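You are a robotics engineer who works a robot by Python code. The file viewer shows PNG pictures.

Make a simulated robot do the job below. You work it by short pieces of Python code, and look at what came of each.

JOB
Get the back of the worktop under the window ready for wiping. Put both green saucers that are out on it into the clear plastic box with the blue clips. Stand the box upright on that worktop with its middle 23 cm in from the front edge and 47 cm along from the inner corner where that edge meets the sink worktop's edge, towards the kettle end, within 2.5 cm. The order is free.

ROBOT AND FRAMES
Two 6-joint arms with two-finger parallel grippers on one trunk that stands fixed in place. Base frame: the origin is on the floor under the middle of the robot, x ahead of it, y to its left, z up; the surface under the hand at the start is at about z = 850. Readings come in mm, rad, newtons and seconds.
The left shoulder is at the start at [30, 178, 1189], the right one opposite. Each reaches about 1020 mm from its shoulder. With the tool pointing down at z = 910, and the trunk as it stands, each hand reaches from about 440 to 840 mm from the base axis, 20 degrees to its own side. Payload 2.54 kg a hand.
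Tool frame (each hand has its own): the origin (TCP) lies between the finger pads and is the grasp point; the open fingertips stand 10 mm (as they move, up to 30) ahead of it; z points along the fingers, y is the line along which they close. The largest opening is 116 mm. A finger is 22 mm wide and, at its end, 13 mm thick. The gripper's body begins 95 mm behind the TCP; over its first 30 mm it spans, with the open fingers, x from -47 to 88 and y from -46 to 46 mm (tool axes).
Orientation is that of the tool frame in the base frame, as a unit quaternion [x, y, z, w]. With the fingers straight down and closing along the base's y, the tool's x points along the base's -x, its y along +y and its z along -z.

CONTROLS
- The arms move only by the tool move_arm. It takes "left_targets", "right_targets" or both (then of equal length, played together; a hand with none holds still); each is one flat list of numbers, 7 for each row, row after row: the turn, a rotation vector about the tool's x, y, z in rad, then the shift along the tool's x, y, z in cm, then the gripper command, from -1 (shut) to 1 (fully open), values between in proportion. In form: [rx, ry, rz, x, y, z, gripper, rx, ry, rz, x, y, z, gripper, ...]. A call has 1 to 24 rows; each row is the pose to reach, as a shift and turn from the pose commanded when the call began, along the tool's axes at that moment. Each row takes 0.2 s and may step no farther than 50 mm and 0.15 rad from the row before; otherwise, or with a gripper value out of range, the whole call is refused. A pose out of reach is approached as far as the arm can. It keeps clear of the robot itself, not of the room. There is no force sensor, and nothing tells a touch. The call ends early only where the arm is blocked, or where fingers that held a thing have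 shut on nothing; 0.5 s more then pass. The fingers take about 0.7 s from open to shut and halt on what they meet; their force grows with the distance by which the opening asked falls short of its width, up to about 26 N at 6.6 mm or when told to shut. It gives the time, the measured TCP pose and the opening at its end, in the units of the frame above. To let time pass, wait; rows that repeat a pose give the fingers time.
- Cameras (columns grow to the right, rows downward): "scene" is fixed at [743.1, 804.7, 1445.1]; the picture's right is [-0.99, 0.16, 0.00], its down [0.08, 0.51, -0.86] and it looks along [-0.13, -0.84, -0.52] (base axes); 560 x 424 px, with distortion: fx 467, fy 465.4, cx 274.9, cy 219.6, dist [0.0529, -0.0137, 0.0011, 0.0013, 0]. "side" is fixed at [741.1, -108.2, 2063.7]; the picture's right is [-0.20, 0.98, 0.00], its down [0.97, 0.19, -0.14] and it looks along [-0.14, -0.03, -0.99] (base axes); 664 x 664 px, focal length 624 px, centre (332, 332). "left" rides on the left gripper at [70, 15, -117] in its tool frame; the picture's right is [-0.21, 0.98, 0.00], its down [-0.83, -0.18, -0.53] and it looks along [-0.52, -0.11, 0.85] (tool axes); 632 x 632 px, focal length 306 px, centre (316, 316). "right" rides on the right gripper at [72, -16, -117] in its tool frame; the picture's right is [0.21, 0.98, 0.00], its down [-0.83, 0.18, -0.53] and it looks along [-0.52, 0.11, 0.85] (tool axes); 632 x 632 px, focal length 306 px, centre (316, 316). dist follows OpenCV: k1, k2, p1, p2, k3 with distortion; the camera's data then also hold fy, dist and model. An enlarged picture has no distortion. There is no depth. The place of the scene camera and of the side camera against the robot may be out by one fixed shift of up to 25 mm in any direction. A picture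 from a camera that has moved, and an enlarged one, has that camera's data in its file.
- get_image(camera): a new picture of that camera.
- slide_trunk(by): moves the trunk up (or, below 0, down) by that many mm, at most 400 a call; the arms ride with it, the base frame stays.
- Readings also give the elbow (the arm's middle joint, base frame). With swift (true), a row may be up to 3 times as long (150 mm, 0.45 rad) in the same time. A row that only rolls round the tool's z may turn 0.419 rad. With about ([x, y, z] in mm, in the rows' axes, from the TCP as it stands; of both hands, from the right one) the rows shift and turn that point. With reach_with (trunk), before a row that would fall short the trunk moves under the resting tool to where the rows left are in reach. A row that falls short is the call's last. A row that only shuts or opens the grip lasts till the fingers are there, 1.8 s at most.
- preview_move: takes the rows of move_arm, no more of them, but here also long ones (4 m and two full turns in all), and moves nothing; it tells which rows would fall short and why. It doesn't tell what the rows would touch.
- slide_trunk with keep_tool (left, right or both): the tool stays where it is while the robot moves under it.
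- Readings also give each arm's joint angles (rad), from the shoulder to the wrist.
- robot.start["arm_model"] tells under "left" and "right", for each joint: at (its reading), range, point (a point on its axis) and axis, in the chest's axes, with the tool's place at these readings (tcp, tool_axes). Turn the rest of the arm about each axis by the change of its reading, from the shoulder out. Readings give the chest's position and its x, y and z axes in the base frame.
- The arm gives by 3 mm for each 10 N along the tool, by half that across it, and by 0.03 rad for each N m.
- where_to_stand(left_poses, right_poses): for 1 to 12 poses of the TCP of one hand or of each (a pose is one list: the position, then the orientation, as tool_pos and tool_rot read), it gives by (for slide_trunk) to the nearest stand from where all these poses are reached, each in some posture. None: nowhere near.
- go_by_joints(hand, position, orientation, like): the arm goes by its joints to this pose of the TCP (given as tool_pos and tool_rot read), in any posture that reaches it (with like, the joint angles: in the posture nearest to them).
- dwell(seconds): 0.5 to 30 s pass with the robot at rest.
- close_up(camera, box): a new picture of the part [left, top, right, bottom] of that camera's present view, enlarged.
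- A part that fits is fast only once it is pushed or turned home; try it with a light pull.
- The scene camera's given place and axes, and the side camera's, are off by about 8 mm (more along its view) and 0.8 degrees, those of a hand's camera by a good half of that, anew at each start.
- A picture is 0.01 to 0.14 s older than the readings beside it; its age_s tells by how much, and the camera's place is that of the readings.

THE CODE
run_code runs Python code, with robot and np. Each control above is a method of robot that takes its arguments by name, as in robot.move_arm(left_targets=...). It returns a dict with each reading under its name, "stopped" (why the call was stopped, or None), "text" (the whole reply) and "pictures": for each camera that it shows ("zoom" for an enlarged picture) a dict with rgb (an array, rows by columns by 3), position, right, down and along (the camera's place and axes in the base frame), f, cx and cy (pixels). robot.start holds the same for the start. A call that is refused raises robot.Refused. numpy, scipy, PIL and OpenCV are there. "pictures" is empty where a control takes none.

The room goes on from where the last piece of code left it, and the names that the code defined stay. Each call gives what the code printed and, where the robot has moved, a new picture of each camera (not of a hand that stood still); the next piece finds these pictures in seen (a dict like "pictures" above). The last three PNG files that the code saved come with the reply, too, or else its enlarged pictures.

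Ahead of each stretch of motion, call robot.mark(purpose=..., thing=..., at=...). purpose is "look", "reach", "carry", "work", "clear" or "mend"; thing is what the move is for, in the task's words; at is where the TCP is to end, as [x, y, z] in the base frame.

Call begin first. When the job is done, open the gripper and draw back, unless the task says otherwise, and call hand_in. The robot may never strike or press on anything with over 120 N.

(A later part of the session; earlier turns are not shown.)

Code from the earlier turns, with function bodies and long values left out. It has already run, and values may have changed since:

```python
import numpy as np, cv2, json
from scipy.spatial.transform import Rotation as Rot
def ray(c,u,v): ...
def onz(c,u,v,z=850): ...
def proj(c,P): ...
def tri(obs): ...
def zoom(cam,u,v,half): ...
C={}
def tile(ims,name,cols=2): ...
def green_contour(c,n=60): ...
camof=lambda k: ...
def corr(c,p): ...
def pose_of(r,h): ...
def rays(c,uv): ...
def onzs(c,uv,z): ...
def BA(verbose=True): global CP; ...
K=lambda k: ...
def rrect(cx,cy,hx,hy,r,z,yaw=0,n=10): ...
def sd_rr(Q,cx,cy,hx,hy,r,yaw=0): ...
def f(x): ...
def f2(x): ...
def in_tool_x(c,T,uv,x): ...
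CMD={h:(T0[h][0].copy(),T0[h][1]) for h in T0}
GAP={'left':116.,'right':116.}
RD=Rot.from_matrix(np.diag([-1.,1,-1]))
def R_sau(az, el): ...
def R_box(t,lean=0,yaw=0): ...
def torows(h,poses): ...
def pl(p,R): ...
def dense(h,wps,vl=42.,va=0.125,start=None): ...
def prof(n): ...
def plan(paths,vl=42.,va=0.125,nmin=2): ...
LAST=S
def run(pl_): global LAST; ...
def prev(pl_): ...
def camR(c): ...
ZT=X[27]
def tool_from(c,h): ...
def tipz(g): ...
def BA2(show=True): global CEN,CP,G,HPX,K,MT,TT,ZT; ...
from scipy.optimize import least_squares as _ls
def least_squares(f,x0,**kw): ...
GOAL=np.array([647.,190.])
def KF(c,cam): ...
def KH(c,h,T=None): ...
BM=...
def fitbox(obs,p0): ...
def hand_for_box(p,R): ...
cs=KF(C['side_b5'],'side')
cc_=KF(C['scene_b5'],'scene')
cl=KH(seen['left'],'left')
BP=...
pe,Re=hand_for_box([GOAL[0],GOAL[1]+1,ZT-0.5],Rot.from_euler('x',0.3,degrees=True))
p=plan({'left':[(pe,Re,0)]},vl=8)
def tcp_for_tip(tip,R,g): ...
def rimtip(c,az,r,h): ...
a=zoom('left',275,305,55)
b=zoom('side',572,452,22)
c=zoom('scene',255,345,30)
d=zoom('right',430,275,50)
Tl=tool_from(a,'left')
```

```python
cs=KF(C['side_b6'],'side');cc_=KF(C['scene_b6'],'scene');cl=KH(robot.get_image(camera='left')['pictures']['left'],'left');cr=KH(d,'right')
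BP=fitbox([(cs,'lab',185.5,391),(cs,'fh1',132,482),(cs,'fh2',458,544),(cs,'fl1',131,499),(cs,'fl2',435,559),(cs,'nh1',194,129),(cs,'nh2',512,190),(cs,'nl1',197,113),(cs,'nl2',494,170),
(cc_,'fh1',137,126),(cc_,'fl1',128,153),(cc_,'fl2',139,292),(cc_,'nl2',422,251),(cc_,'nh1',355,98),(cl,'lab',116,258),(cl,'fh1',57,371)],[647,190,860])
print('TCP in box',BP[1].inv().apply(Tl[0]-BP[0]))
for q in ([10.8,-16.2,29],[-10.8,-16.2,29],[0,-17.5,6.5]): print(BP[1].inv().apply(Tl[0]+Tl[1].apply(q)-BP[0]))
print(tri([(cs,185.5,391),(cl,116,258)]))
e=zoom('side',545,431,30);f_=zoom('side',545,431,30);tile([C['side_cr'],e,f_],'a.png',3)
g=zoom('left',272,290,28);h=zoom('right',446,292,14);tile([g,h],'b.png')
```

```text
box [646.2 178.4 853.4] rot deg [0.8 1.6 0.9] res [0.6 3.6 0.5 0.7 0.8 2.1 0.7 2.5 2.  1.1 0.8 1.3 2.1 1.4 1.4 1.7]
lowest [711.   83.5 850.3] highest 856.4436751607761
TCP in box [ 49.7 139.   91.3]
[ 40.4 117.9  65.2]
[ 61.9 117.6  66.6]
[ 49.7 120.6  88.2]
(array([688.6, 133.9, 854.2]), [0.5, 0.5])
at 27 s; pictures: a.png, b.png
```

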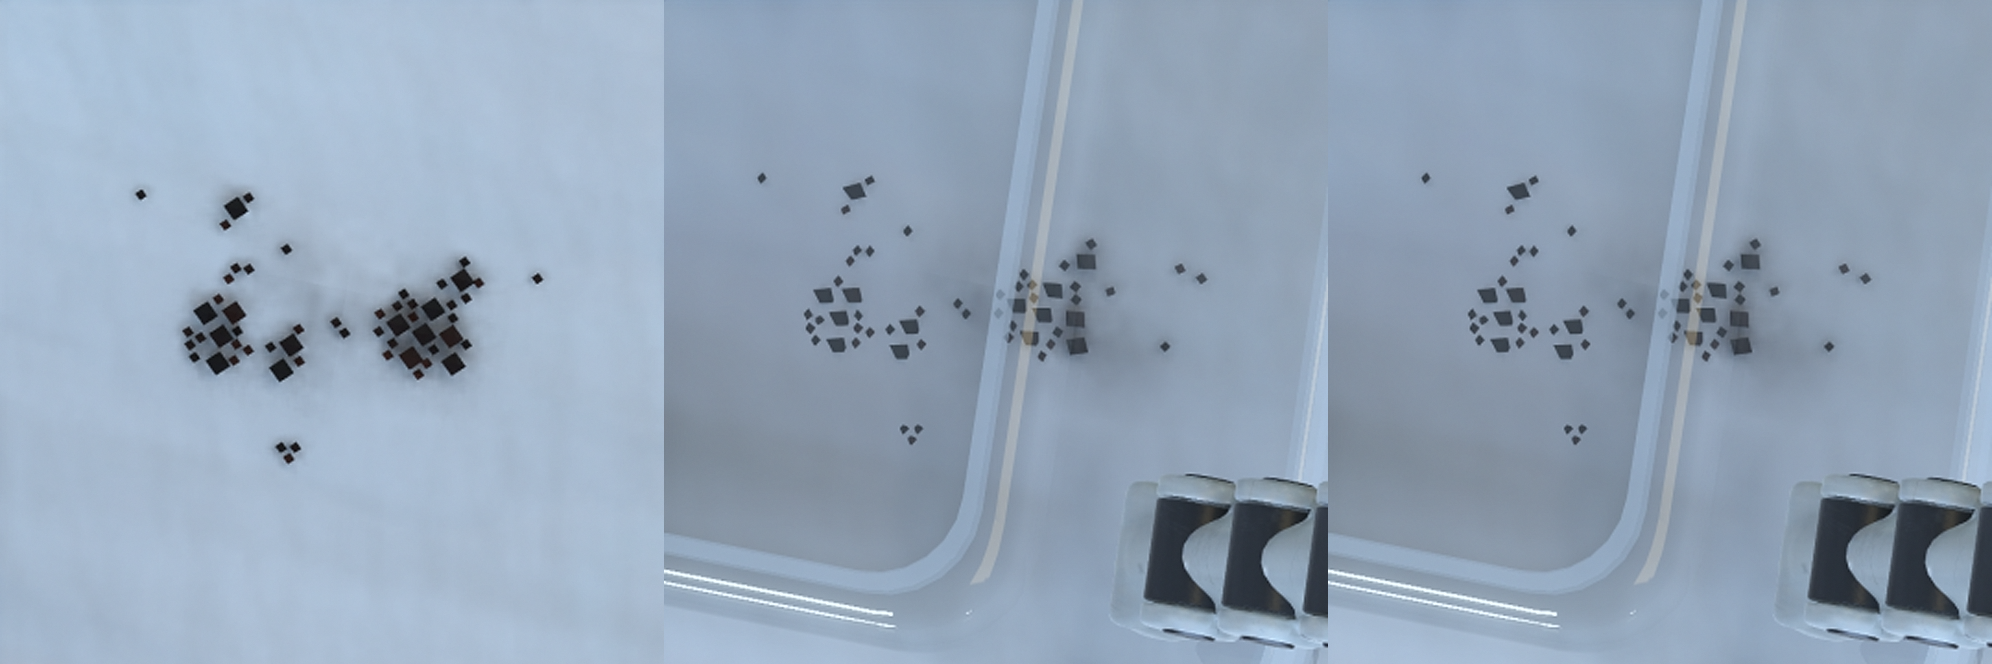

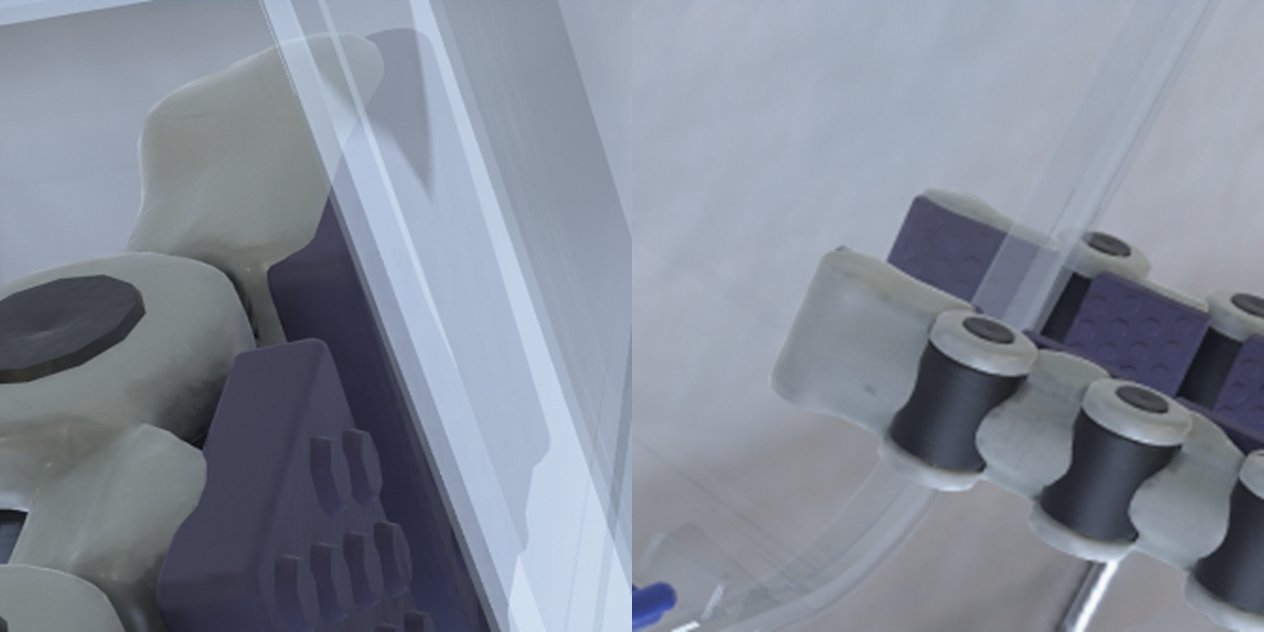

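```python
wps=[hand_for_box([647,188,ZT+13],Rot.identity())+(0,)]
for a_ in (15,30,45,60,75,90):
    wps.append(hand_for_box([647-4*a_/90,188-24*a_/90,ZT+(15 if a_<90 else 10)],Rot.from_euler('z',a_,degrees=True))+(0,))
GAPs=GAP['left'];GAP['left']=0
p=plan({'left':wps},vl=20,va=0.12); GAP['left']=GAPs
p['left']=[(CMD['left'][0],CMD['left'][1],0)]+p['left']
txt=prev(p); print(len(p['left']),txt)
ps=[(tcp_for_tip([x,187,z],R_sau(0,el),10),R_sau(0,el)) for x,z,el in ((650,1020,45),(650,900,45),(660,860,68),(640,1000,68))]
print(robot.where_to_stand(right_poses=[pl(*q) for q in ps])['text'])
PP=p
```

```text
17 every row is in reach
by: 100.0
at 32 s; pictures: scene, side
```

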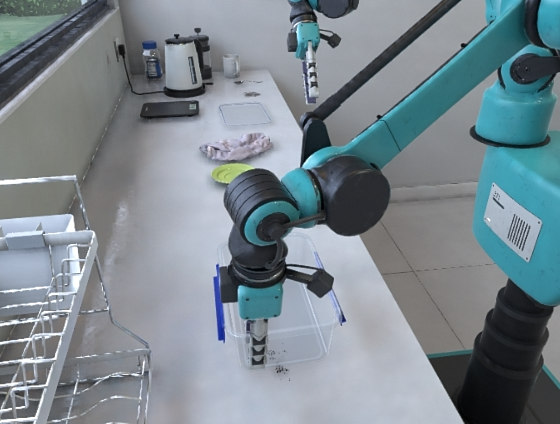

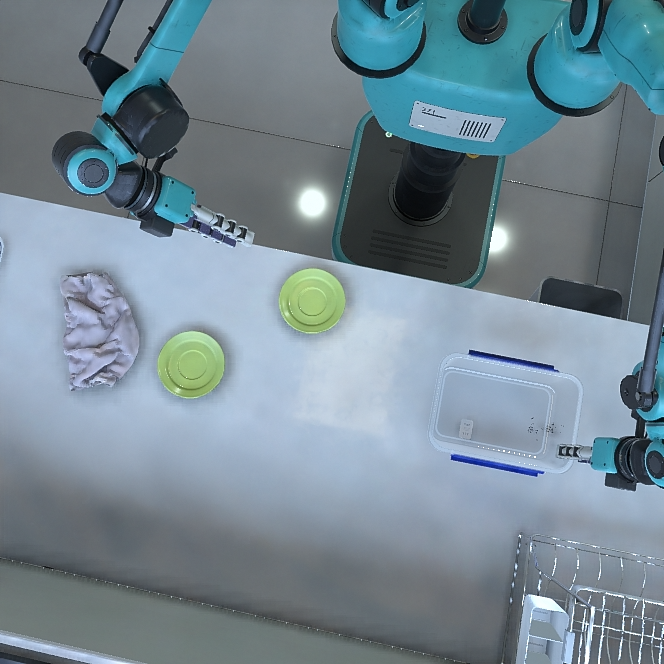

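```python
park=(np.array([520,470,1120.]),Rot.from_euler('z',90,degrees=True)*RD)
for az in (0,15):
  for x,z,el in ((650,1020,45),(650,900,45),(660,860,68),(640,1000,68)):
    q=(tcp_for_tip([x,187,z],R_sau(az,el),10),R_sau(az,el))
    print(az,x,z,el,robot.where_to_stand(right_poses=[pl(*q)])['text'],robot.where_to_stand(right_poses=[pl(*q)],left_poses=[pl(*park)])['text'])
for az in (0,15,30):
    R=R_sau(az,40); print('B',az,robot.where_to_stand(right_poses=[pl(tcp_for_tip(rimtip(CEN['B'],az,r,h),R,20),R) for r,h in ((110,70),(82,22),(56,9),(56,100))])['text'])
```

```text
0 650 1020 45 by: 0.0 by: 0.0
0 650 900 45 by: 0.0 by: 0.0
0 660 860 68 by: 0.0 by: 0.0
0 640 1000 68 by: 100.0 by: 100.0
15 650 1020 45 by: 0.0 by: 0.0
15 650 900 45 by: 0.0 by: 0.0
15 660 860 68 by: 0.0 by: 0.0
15 640 1000 68 by: 0.0 by: 0.0
B 0 by: -100.0
B 15 by: 0.0
B 30 by: 0.0
at 40 s; pictures: scene, side
```

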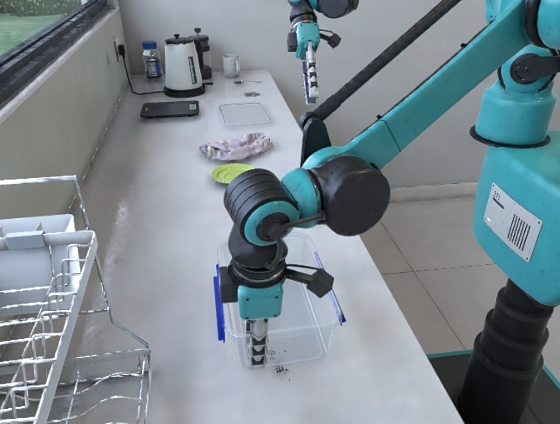

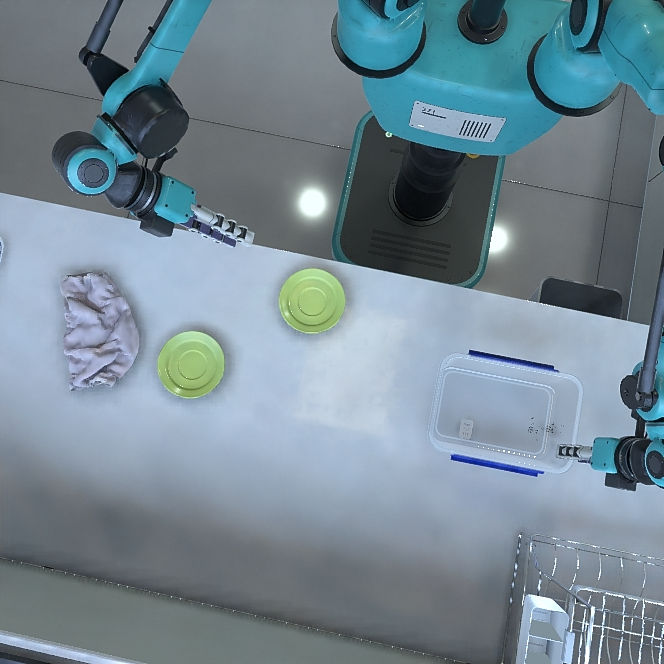

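```python
robot.mark(purpose='mend',thing='clear plastic box with the blue clips, rocking on crumbs',at=[float(v) for v in hand_for_box([643,186,ZT],Rot.from_euler('z',90,degrees=True))[0]])
run(PP)
C['side_b7']=zoom('side',505,408,100);C['scene_b7']=zoom('scene',282,300,105)
tile([C['side_b7']],'a.png',1);tile([cv2.resize(C['scene_b7']['rgb'],None,fx=2,fy=2,interpolation=cv2.INTER_CUBIC)],'b.png',1)
```

```text
left rows 17 pos [518.6 216.3 953.3] err [-0.7  2.6  2.7] rot mrad [-6.8  2.3 -4.6] gap 10.5 q [0.072, 0.578, 0.0, 2.66, -0.016, 1.398, 1.501]
t 44.9 chest [3.9, -0.4, 1188.4]
at 45 s; pictures: scene, left, side, a.png, b.png
```

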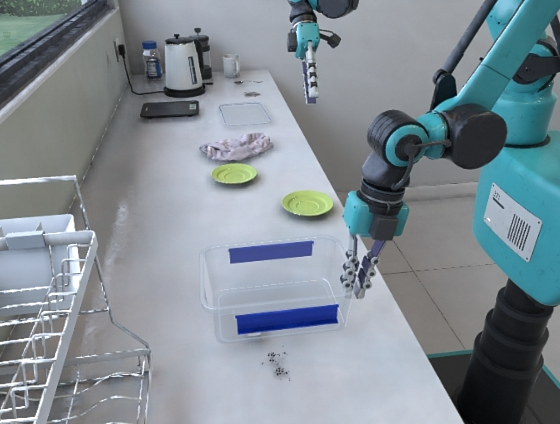

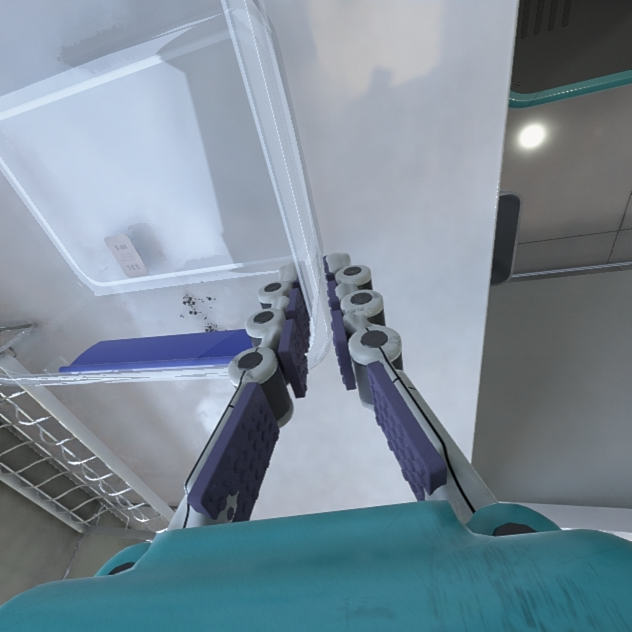

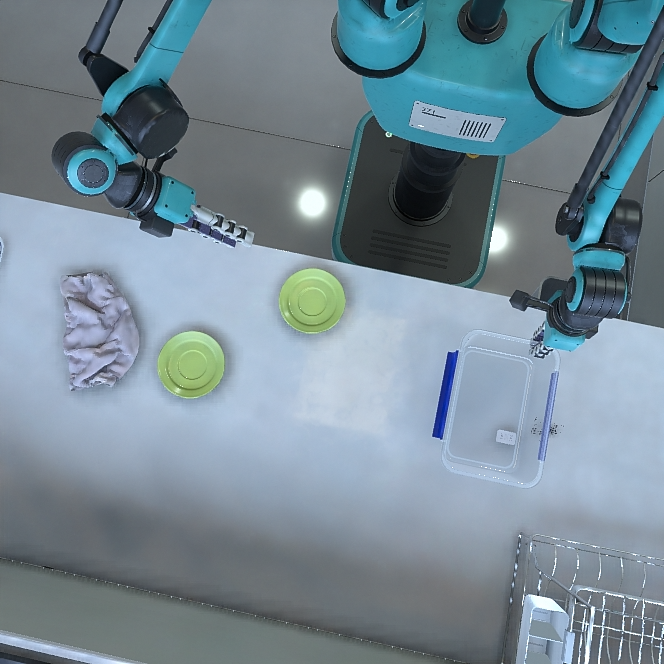

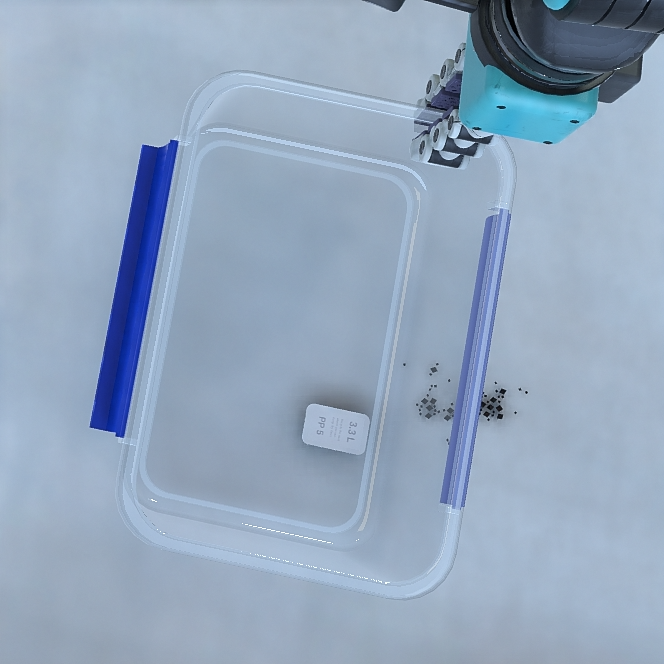

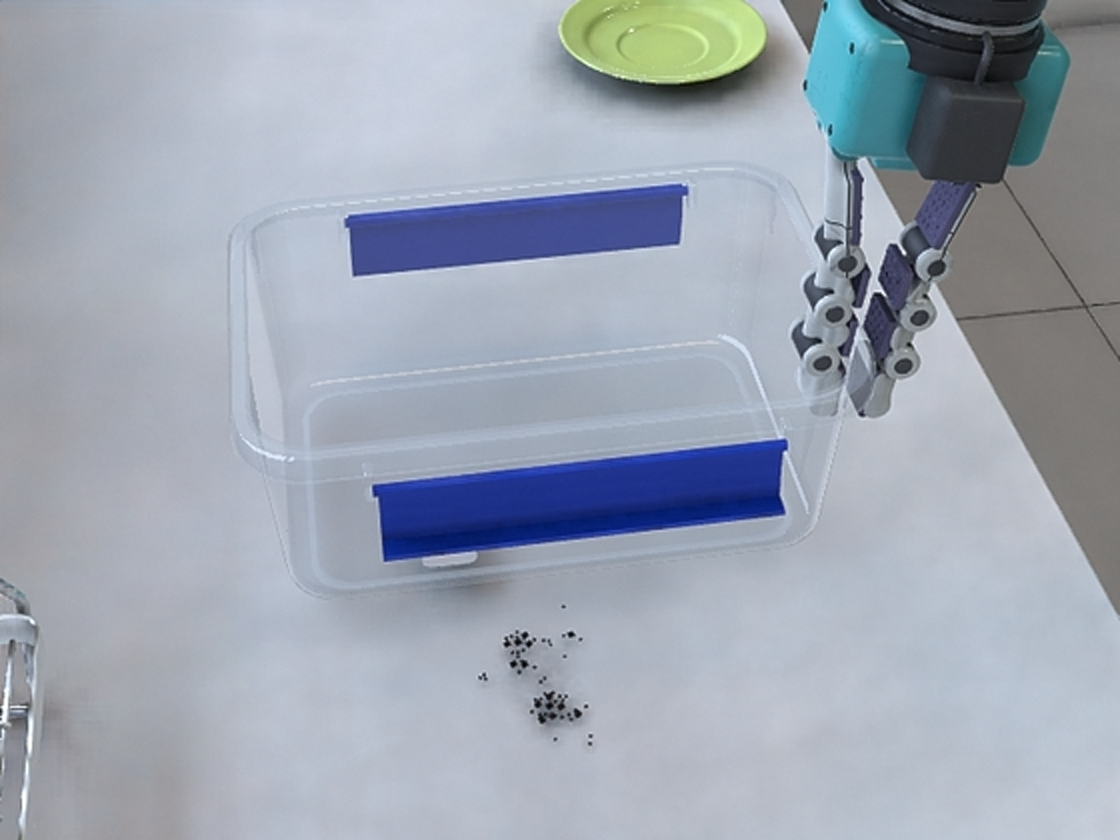

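```python
def fitbox(obs,p0,yaw=0):
    def g(x):
        out=[]
        for c,n,u,v in obs:
            o,d=ray(c,u,v); out+=list(np.cross(d,x[:3]+(Rot.from_rotvec(x[3:])*Rot.from_euler('z',yaw,degrees=True)).apply(BM[n])-o))
        return np.array(out)
    s=_ls(g,np.r_[p0,0,0,0]); R=Rot.from_rotvec(s.x[3:])*Rot.from_euler('z',yaw,degrees=True)
    print('box',s.x[:3],'rot deg',np.degrees(s.x[3:]),'res',np.linalg.norm(g(s.x).reshape(-1,3),axis=1))
    Q=s.x[:3]+R.apply(rrect(0,0,66,106,20,0)); print('lowest',Q[Q[:,2].argmin()],'highest',Q[:,2].max())
    return s.x[:3],R
cs=KF(C['side_b7'],'side');cc_=KF(C['scene_b7'],'scene');cl=KH(seen['left'],'left')
obs=[(cs,'lab',335.5,429),(cs,'nh2',175,140),(cs,'nh1',121,436),(cs,'nl2',142,145),(cs,'nl1',90,428),(cs,'fh2',507,211),(cs,'fh1',461,508),
(cc_,'nh1',172.5,110.5),(cc_,'nh2',344,94.5),(cc_,'fh1',186.5,245),(cc_,'fh2',393.5,222),(cc_,'fl1',192,280),(cc_,'fl2',392.5,256.5),(cl,'lab',126,256),(cl,'fh1',60,369)]
BP=fitbox(obs,[647,165,860],90)
print('TCP in box',BP[1].inv().apply(pose_of(LAST,'left')[0]-BP[0]))
print('crumbs',onzs(cs,[(404,364.5),(433,370),(423,403),(417,407),(526,392)],ZT+1))
C['left_sink']=zoom('left',580,520,45);C['left_cr7']=zoom('left',198,310,25);C['side_cr7']=zoom('side',545,431,30)
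tile([C['left_sink'],C['left_cr7'],C['side_cr7']],'a.png',3)
```

```text
box [643.1 167.  861.2] rot deg [ 0.1  0.2 -0. ] res [0.2 0.4 0.9 2.1 1.8 1.7 2.1 0.3 0.2 0.2 0.2 0.5 0.2 0.1 0.7]
lowest [746.4 111.  860.7] highest 861.5781566752279
TCP in box [ 49.3 124.8  91.7]
crumbs [[643.5 243.7 851.2]
 [643.2 260.5 851.2]
 [662.9 257.9 851.2]
 [665.8 254.9 851.2]
 [644.5 314.6 851.2]]
at 45 s; pictures: a.png
```

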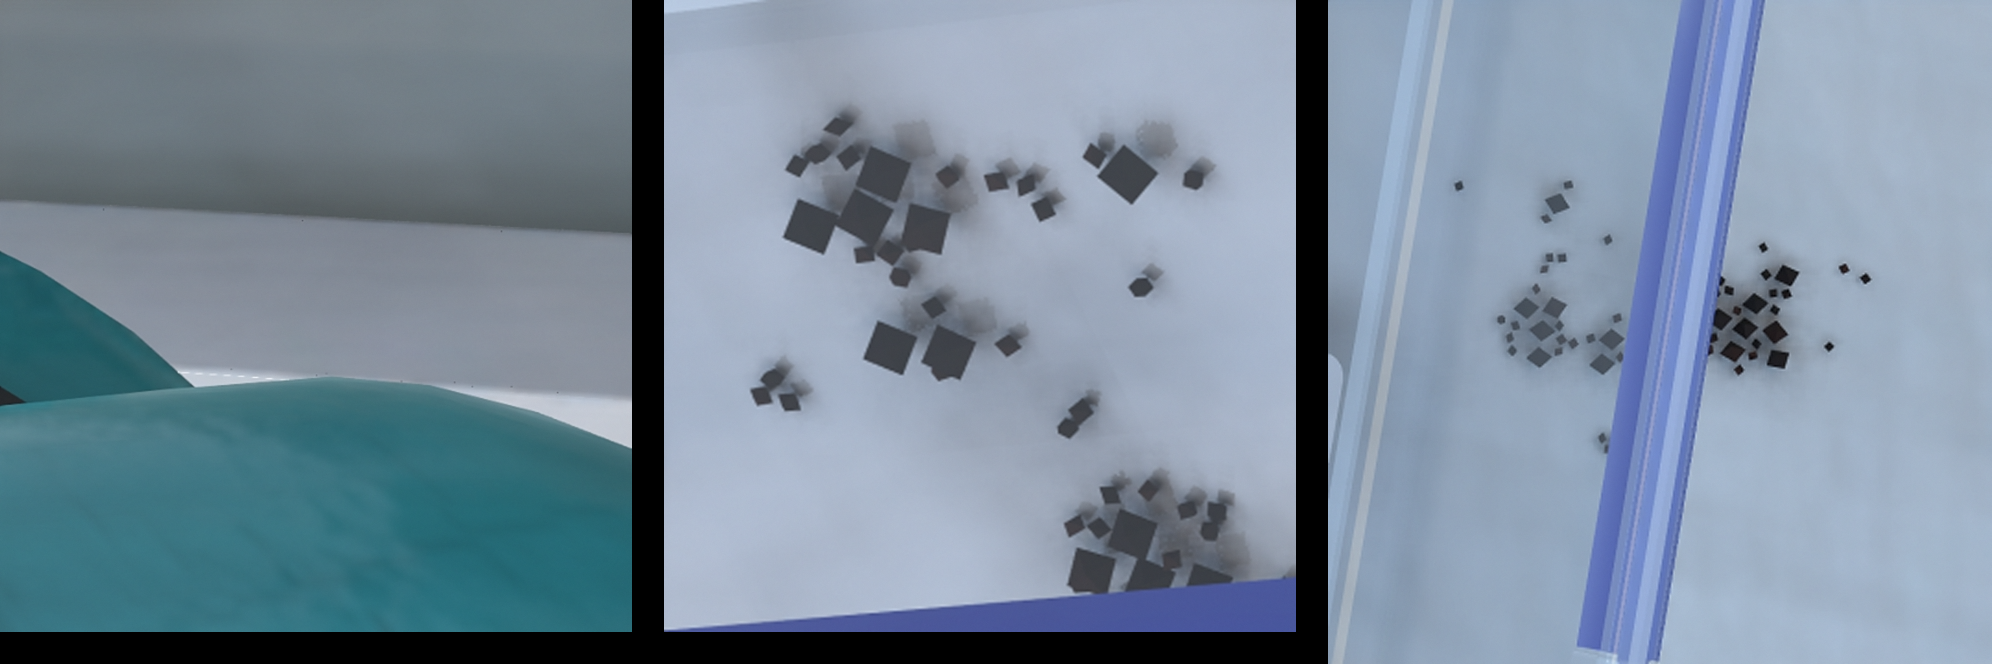

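```python
ck=KH(C['left_sink'],'left');e_=onzs(ck,[(180,370),(631,394)],ZT);print('sink edge',e_, onzs(cl,[(520,0),(490,290),(472,495)],ZT))
if abs(e_[:,1].mean()-660)<10:
    REL=(BP[1].inv().apply(CMD['left'][0]-BP[0]),BP[1].inv()*CMD['left'][1]); R90=Rot.from_euler('z',90,degrees=True)
    rows=[hand_for_box([644,y,ZT+z],R90)+(0,) for y,z in ((168,6),(169,2),(171,0.3),(177,0.3),(182,0.3),(184,0.3))]
    rows+=[rows[-1][:2]+(24,)]
    run({'left':rows})
    C['side_b8']=zoom('side',510,408,100);C['scene_b8']=zoom('scene',282,305,105);a=zoom('left',300,305,65);b=zoom('scene',358,285,28)
    tile([C['side_b8'],a],'a.png');tile([cv2.resize(C['scene_b8']['rgb'],None,fx=2,fy=2,interpolation=cv2.INTER_CUBIC)],'b.png',1);tile([b],'c.png',1)
```

```text
sink edge [[297.2 670.3 850.2]
 [227.4 667.1 850.2]] [[415.6 125.6 850.2]
 [415.  283.3 850.2]
 [410.1 594.1 850.2]]
left rows 7 pos [519.  231.7 939.7] err [-0.8  1.   0.1] rot mrad [-2.9 -0.2  0.4] gap 24.7 q [0.103, 0.613, 0.0, 2.688, -0.012, 1.393, 1.475]
t 46.6 chest [3.8, -0.4, 1188.4]
at 47 s; pictures: scene, left, side, a.png, b.png, c.png
```

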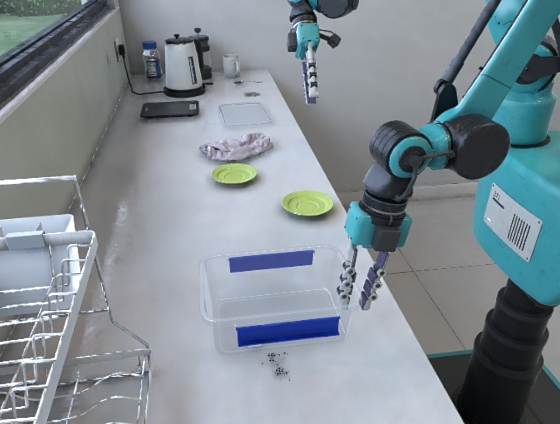

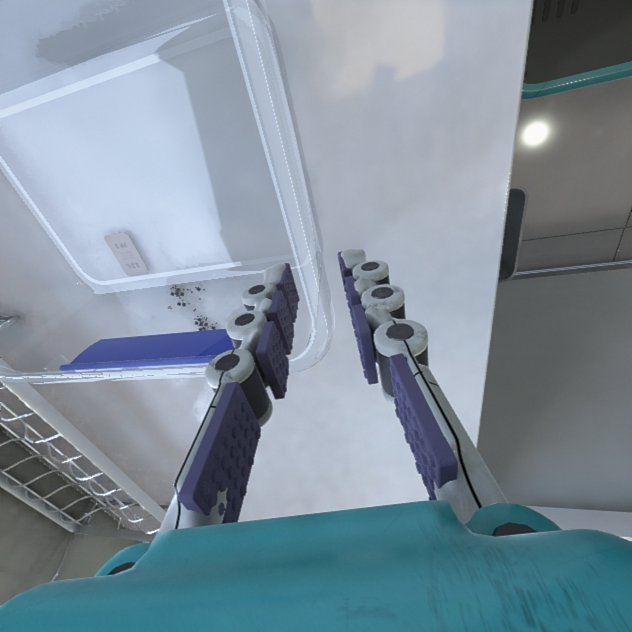

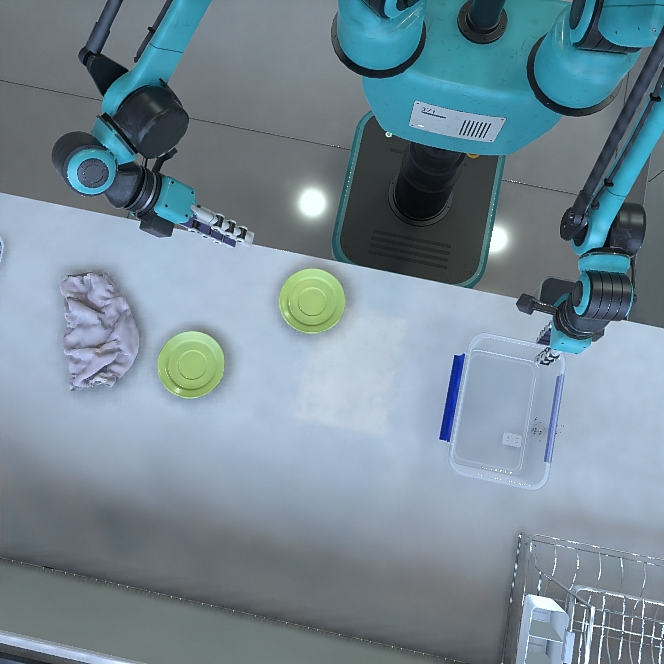

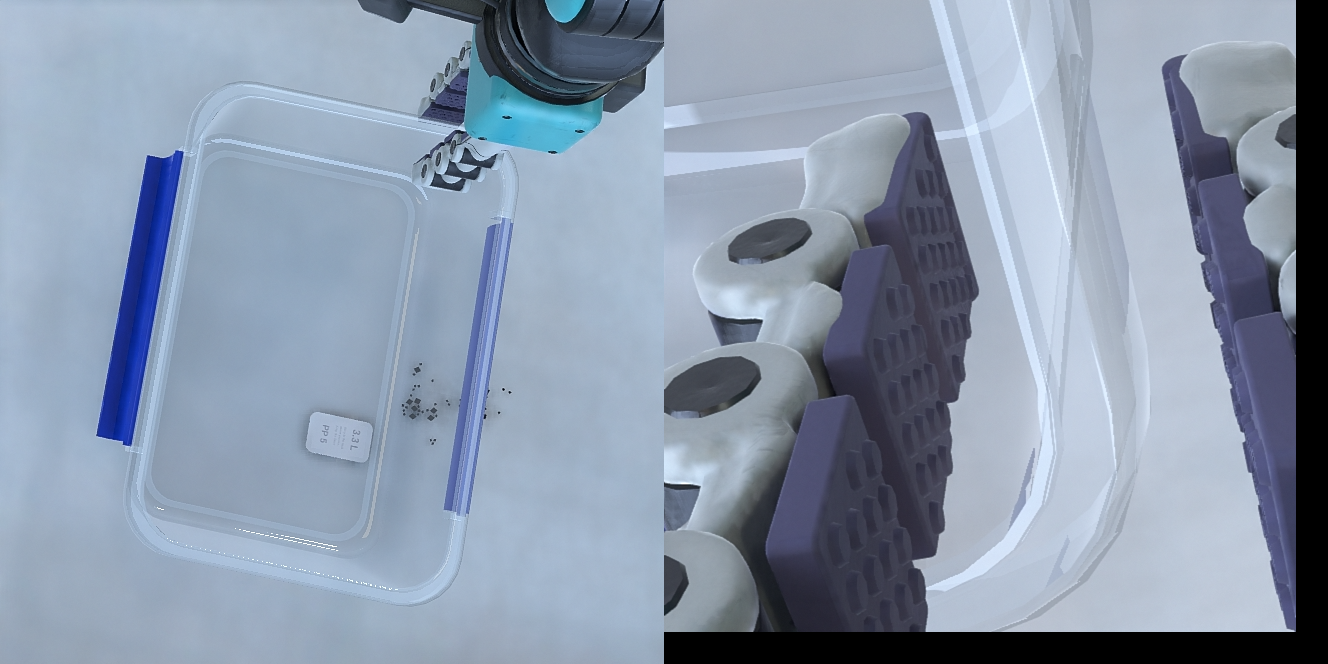

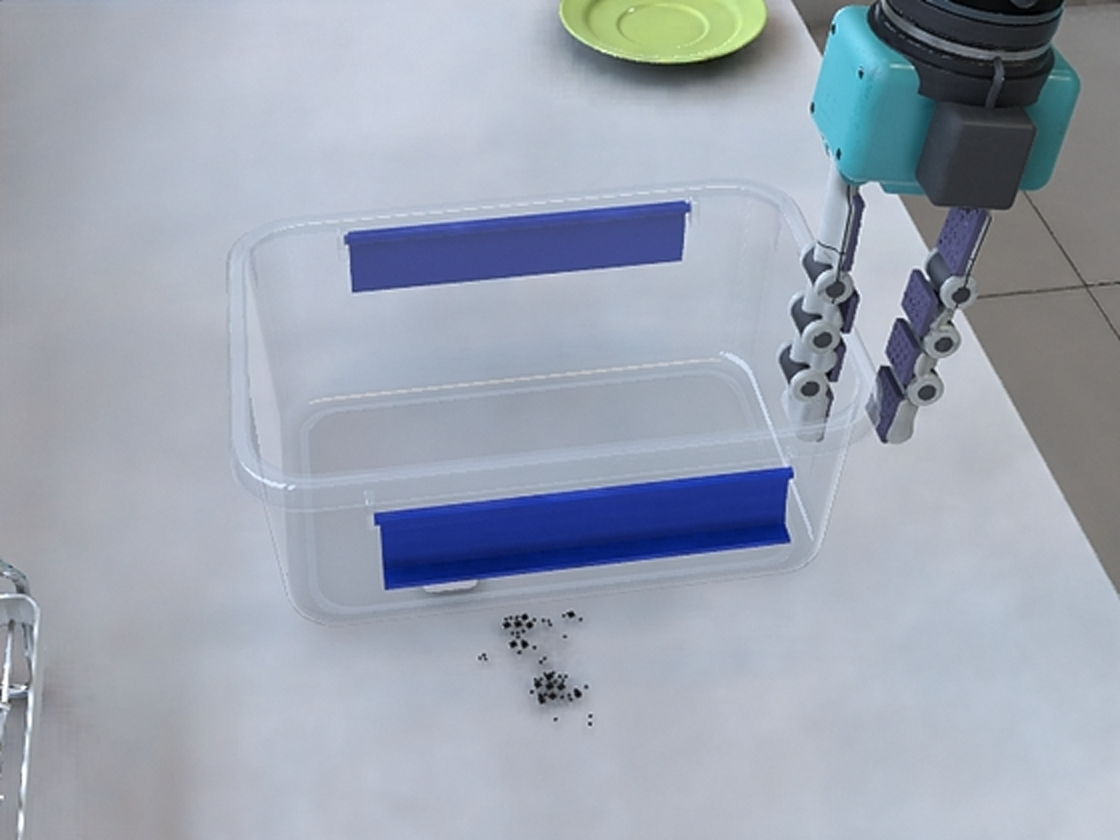

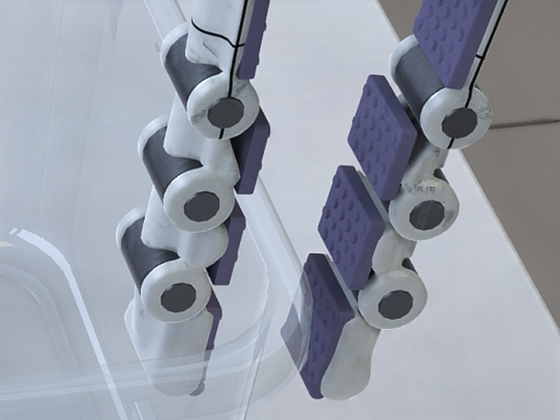

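```python
pL,RL=CMD['left']
parkp=np.array([470,470,1120.]);parkR=Rot.from_euler('z',90,degrees=True)*RD
AZA=80;RA=R_sau(AZA,40)
wR=[(tcp_for_tip(rimtip(CEN['A'],AZA,r,h),RA,22),RA,22) for r,h in ((98,70),(82,20))]
p=plan({'left':[(pL-RL.apply([0,0,25]),RL,26),(pL-RL.apply([0,0,60]),RL,30),(parkp,parkR,116)],'right':wR},vl=36)
txt=prev(p);print(len(p['left']),txt);print([np.round(q[0]-pL).tolist()+[round(q[2])] for q in p['left'][:5]])
if 'every row' in txt:
    robot.mark(purpose='reach',thing='green saucer at the front',at=[float(v) for v in wR[-1][0]])
    run(p)
    C['right_9']=robot.get_image(camera='right')['pictures']['right'];C['right_g9']=zoom('right',315,280,65);C['side_g9']=zoom('side',285,290,50);C['scene_g9']=zoom('scene',307,192,40)
    tile([C['right_g9'],C['side_g9'],C['scene_g9']],'a.png',3)
```

```text
12 every row is in reach
[[-3.0, -1.0, 15.0, 25], [-8.0, -2.0, 46.0, 28], [-15.0, 1.0, 80.0, 35], [-22.0, 18.0, 109.0, 45], [-28.0, 43.0, 132.0, 55]]
left rows 12 pos [ 467.7  471.6 1122.8] err [-2.3  1.6  2.8] rot mrad [ 1.4 -1.4 -2.8] gap 116.0 q [0.595, 0.384, 0.0, 2.037, 0.002, 1.567, 0.974]
right rows 12 pos [ 492.1 -299.1  899.5] err [0.9 0.5 2.1] rot mrad [-2.4 -5.5 -2.7] gap 21.8 q [0.625, 1.052, 0.0, 2.779, 0.822, 1.902, -0.305]
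t 50.9 chest [4.2, -0.1, 1187.5]
at 51 s; pictures: scene, right, left, side, a.png
```

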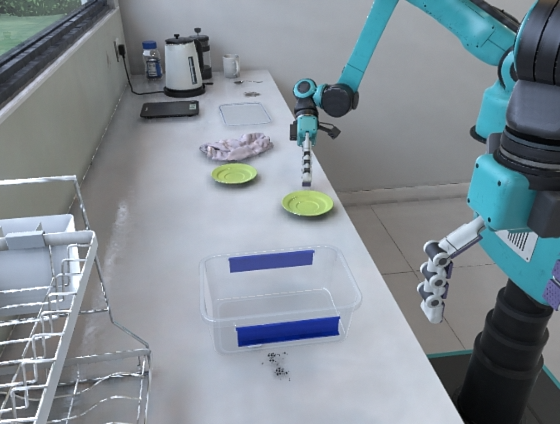

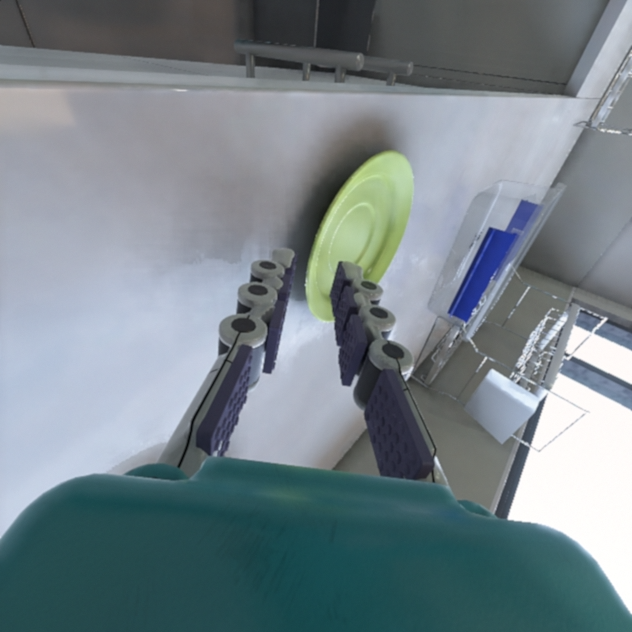

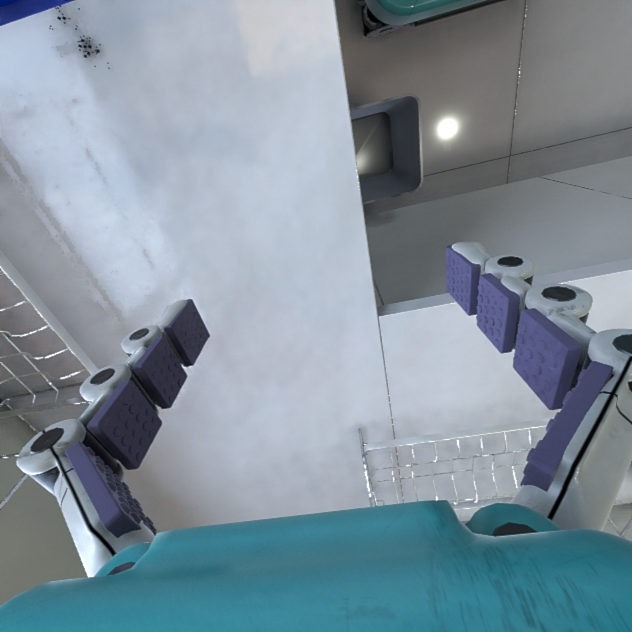

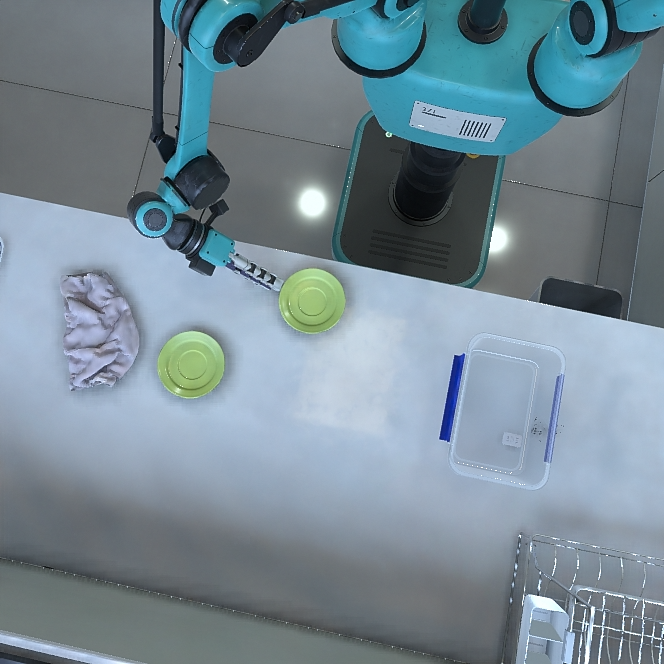

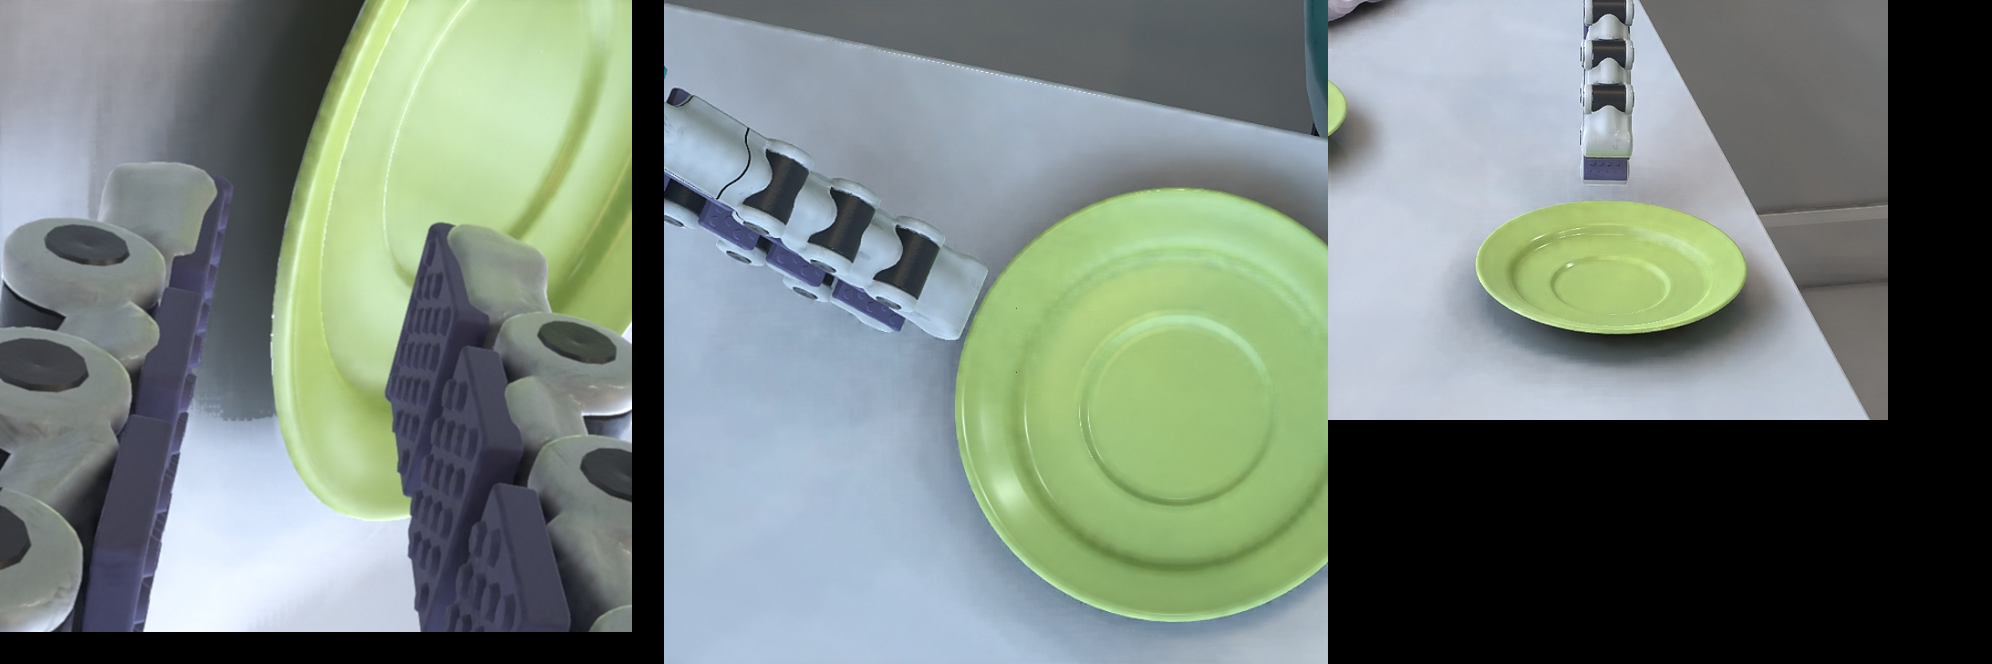

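```python
C['left_cor9']=zoom('left',380,316,25);C['left_cr9']=zoom('left',85,45,40);tile([C['left_cor9'],C['left_cr9']],'a.png')
cl=KH(seen['left'],'left');print('corner',onz(cl,378.5,316,ZT),onz(cl,631,270,ZT),'crumb p2',onz(cl,108.5,67.5,ZT))
def sil_res(c,uv,cen,n,R=64.7,t=1.2):
    o,d=rays(c,uv); d=d/np.linalg.norm(d,axis=1)[:,None]
    Q=o+d*(((cen-o)@n)/(d@n))[:,None]; rr=Q-cen; rn=np.linalg.norm(rr,axis=1)
    sn=np.abs(d@n)/np.hypot(d@n,(d*rr).sum(1)/rn); return (rn-(R-t))*sn-t
def hand_from_saucer(cen,z,T):
    uv=green_contour(z,200)
    g=lambda x:np.r_[sil_res(KH(z,'right',(T[0]+x[:3],Rot.from_rotvec(x[3:]*1e-3)*T[1])),uv,np.r_[cen,G[3]],np.array([0,0,1.]))/0.3,x[:3]/4,x[3:]/3]
    s=_ls(g,np.zeros(6),loss='cauchy'); e=g(s.x)[:-6]*.3; print('hand corr',s.x,'inliers',(abs(e)<.4).mean())
    return T[0]+s.x[:3],Rot.from_rotvec(s.x[3:]*1e-3)*T[1]
z=zoom('right',360,238,95);Tr=pose_of(LAST,'right');print(tool_from(z,'right')[0]-Tr[0])
Tt=hand_from_saucer(CEN['A'],z,Tr)
def tipinfo(T,cen,az,g):
    q=T[0]+T[1].apply([0,-g/2,29.2])-np.r_[cen,ZT]; return Rot.from_euler('z',-az,degrees=True).apply(q)
print('tip',tipinfo(Tt,CEN['A'],AZA,21.8),'true-cmd',Tt[0]-CMD['right'][0])
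print('tip corner by fixed cams',tri([(KF(C['side_g9'],'side'),897-664,331),(KF(C['scene_g9'],'scene'),1583-1328,180)]),Tt[0]+Tt[1].apply([-10.8,-10.9,29.2]))
print(in_tool_x(KH(C['right_g9'],'right',Tt),Tt,[(232,180),(215,178),(198,166),(150,162),(120,163),(106,175),(99,215),(431,227)],10.8))
```

```text
corner [414.8 666.2 850.2] [ 66.6 667.2 850.2] crumb p2 [644.6 314.9 850.2]
[-0.7 -0.4 -0.5]
hand corr [-1.4 -2.   0.1  6.7  1.   0.1] inliers 0.755
tip [-83.4   0.1  22.3] true-cmd [-0.5 -1.5  2.2]
tip corner by fixed cams (array([ 504.7, -287.8,  869.3]), [0.1, 0.1]) [ 504.2 -287.7  872.6]
[[ 10.8 -11.2  29.7]
 [ 10.8 -13.1  29.2]
 [ 10.8 -15.1  31.7]
 [ 10.8 -20.2  30. ]
 [ 10.8 -23.3  27.9]
 [ 10.8 -24.2  23.8]
 [ 10.8 -23.6  13.2]
 [ 10.8  10.9  27.9]]
at 51 s; pictures: a.png
```

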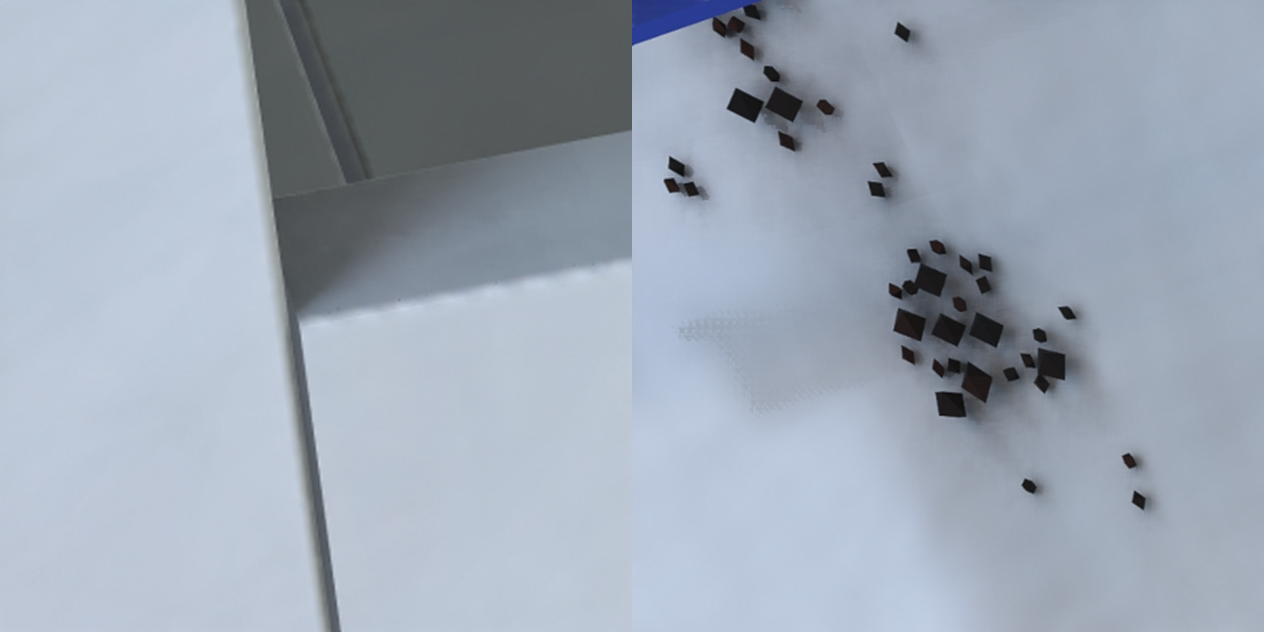

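```python
GOAL=np.array([646.5,196.])
OFF=Tt[0]-CMD['right'][0]
rows=[(tcp_for_tip(rimtip(CEN['A'],AZA,r,h),RA,22)-OFF,RA,22) for r,h in ((78,15),(71,10.5),(63,9),(57,8.7),(54.5,8.7))]
run({'right':rows})
z=zoom('right',345,230,105);Tr=pose_of(LAST,'right');print(tool_from(z,'right')[0]-Tr[0])
sA=zoom('side',312,300,45)
def circ_side(z,cen,zz=None):
    uv=green_contour(z,200); s=_ls(lambda x:sil_res(KF(z,'side'),uv,np.r_[x,zz or G[3]],np.array([0,0,1.]))/.3,cen,loss='cauchy'); return s.x
cA=circ_side(sA,CEN['A']);print('saucer moved',cA-CEN['A'])
Tt=hand_from_saucer(cA,z,Tr);print('tip',tipinfo(Tt,cA,AZA,21.8),'true-cmd',Tt[0]-CMD['right'][0])
tile([zoom('right',315,280,65),sA],'a.png')
```

```text
right rows 5 pos [ 496.6 -273.4  885.4] err [ 0.2 -2.4  1.4] rot mrad [-2.4 -5.5 -2.7] gap 21.8 q [0.574, 1.077, 0.0, 2.827, 0.834, 1.866, -0.271]
t 52.5 chest [4.3, 0.1, 1187.5]
[0.9 1.3 1.2]
saucer moved [0. 0.]
hand corr [-0.2  0.1  0.9  7.2  1.3  0. ] inliers 0.63
tip [-55.1  -0.7   9. ] true-cmd [ 0.  -2.3  2.3]
at 52 s; pictures: scene, right, side, a.png
```

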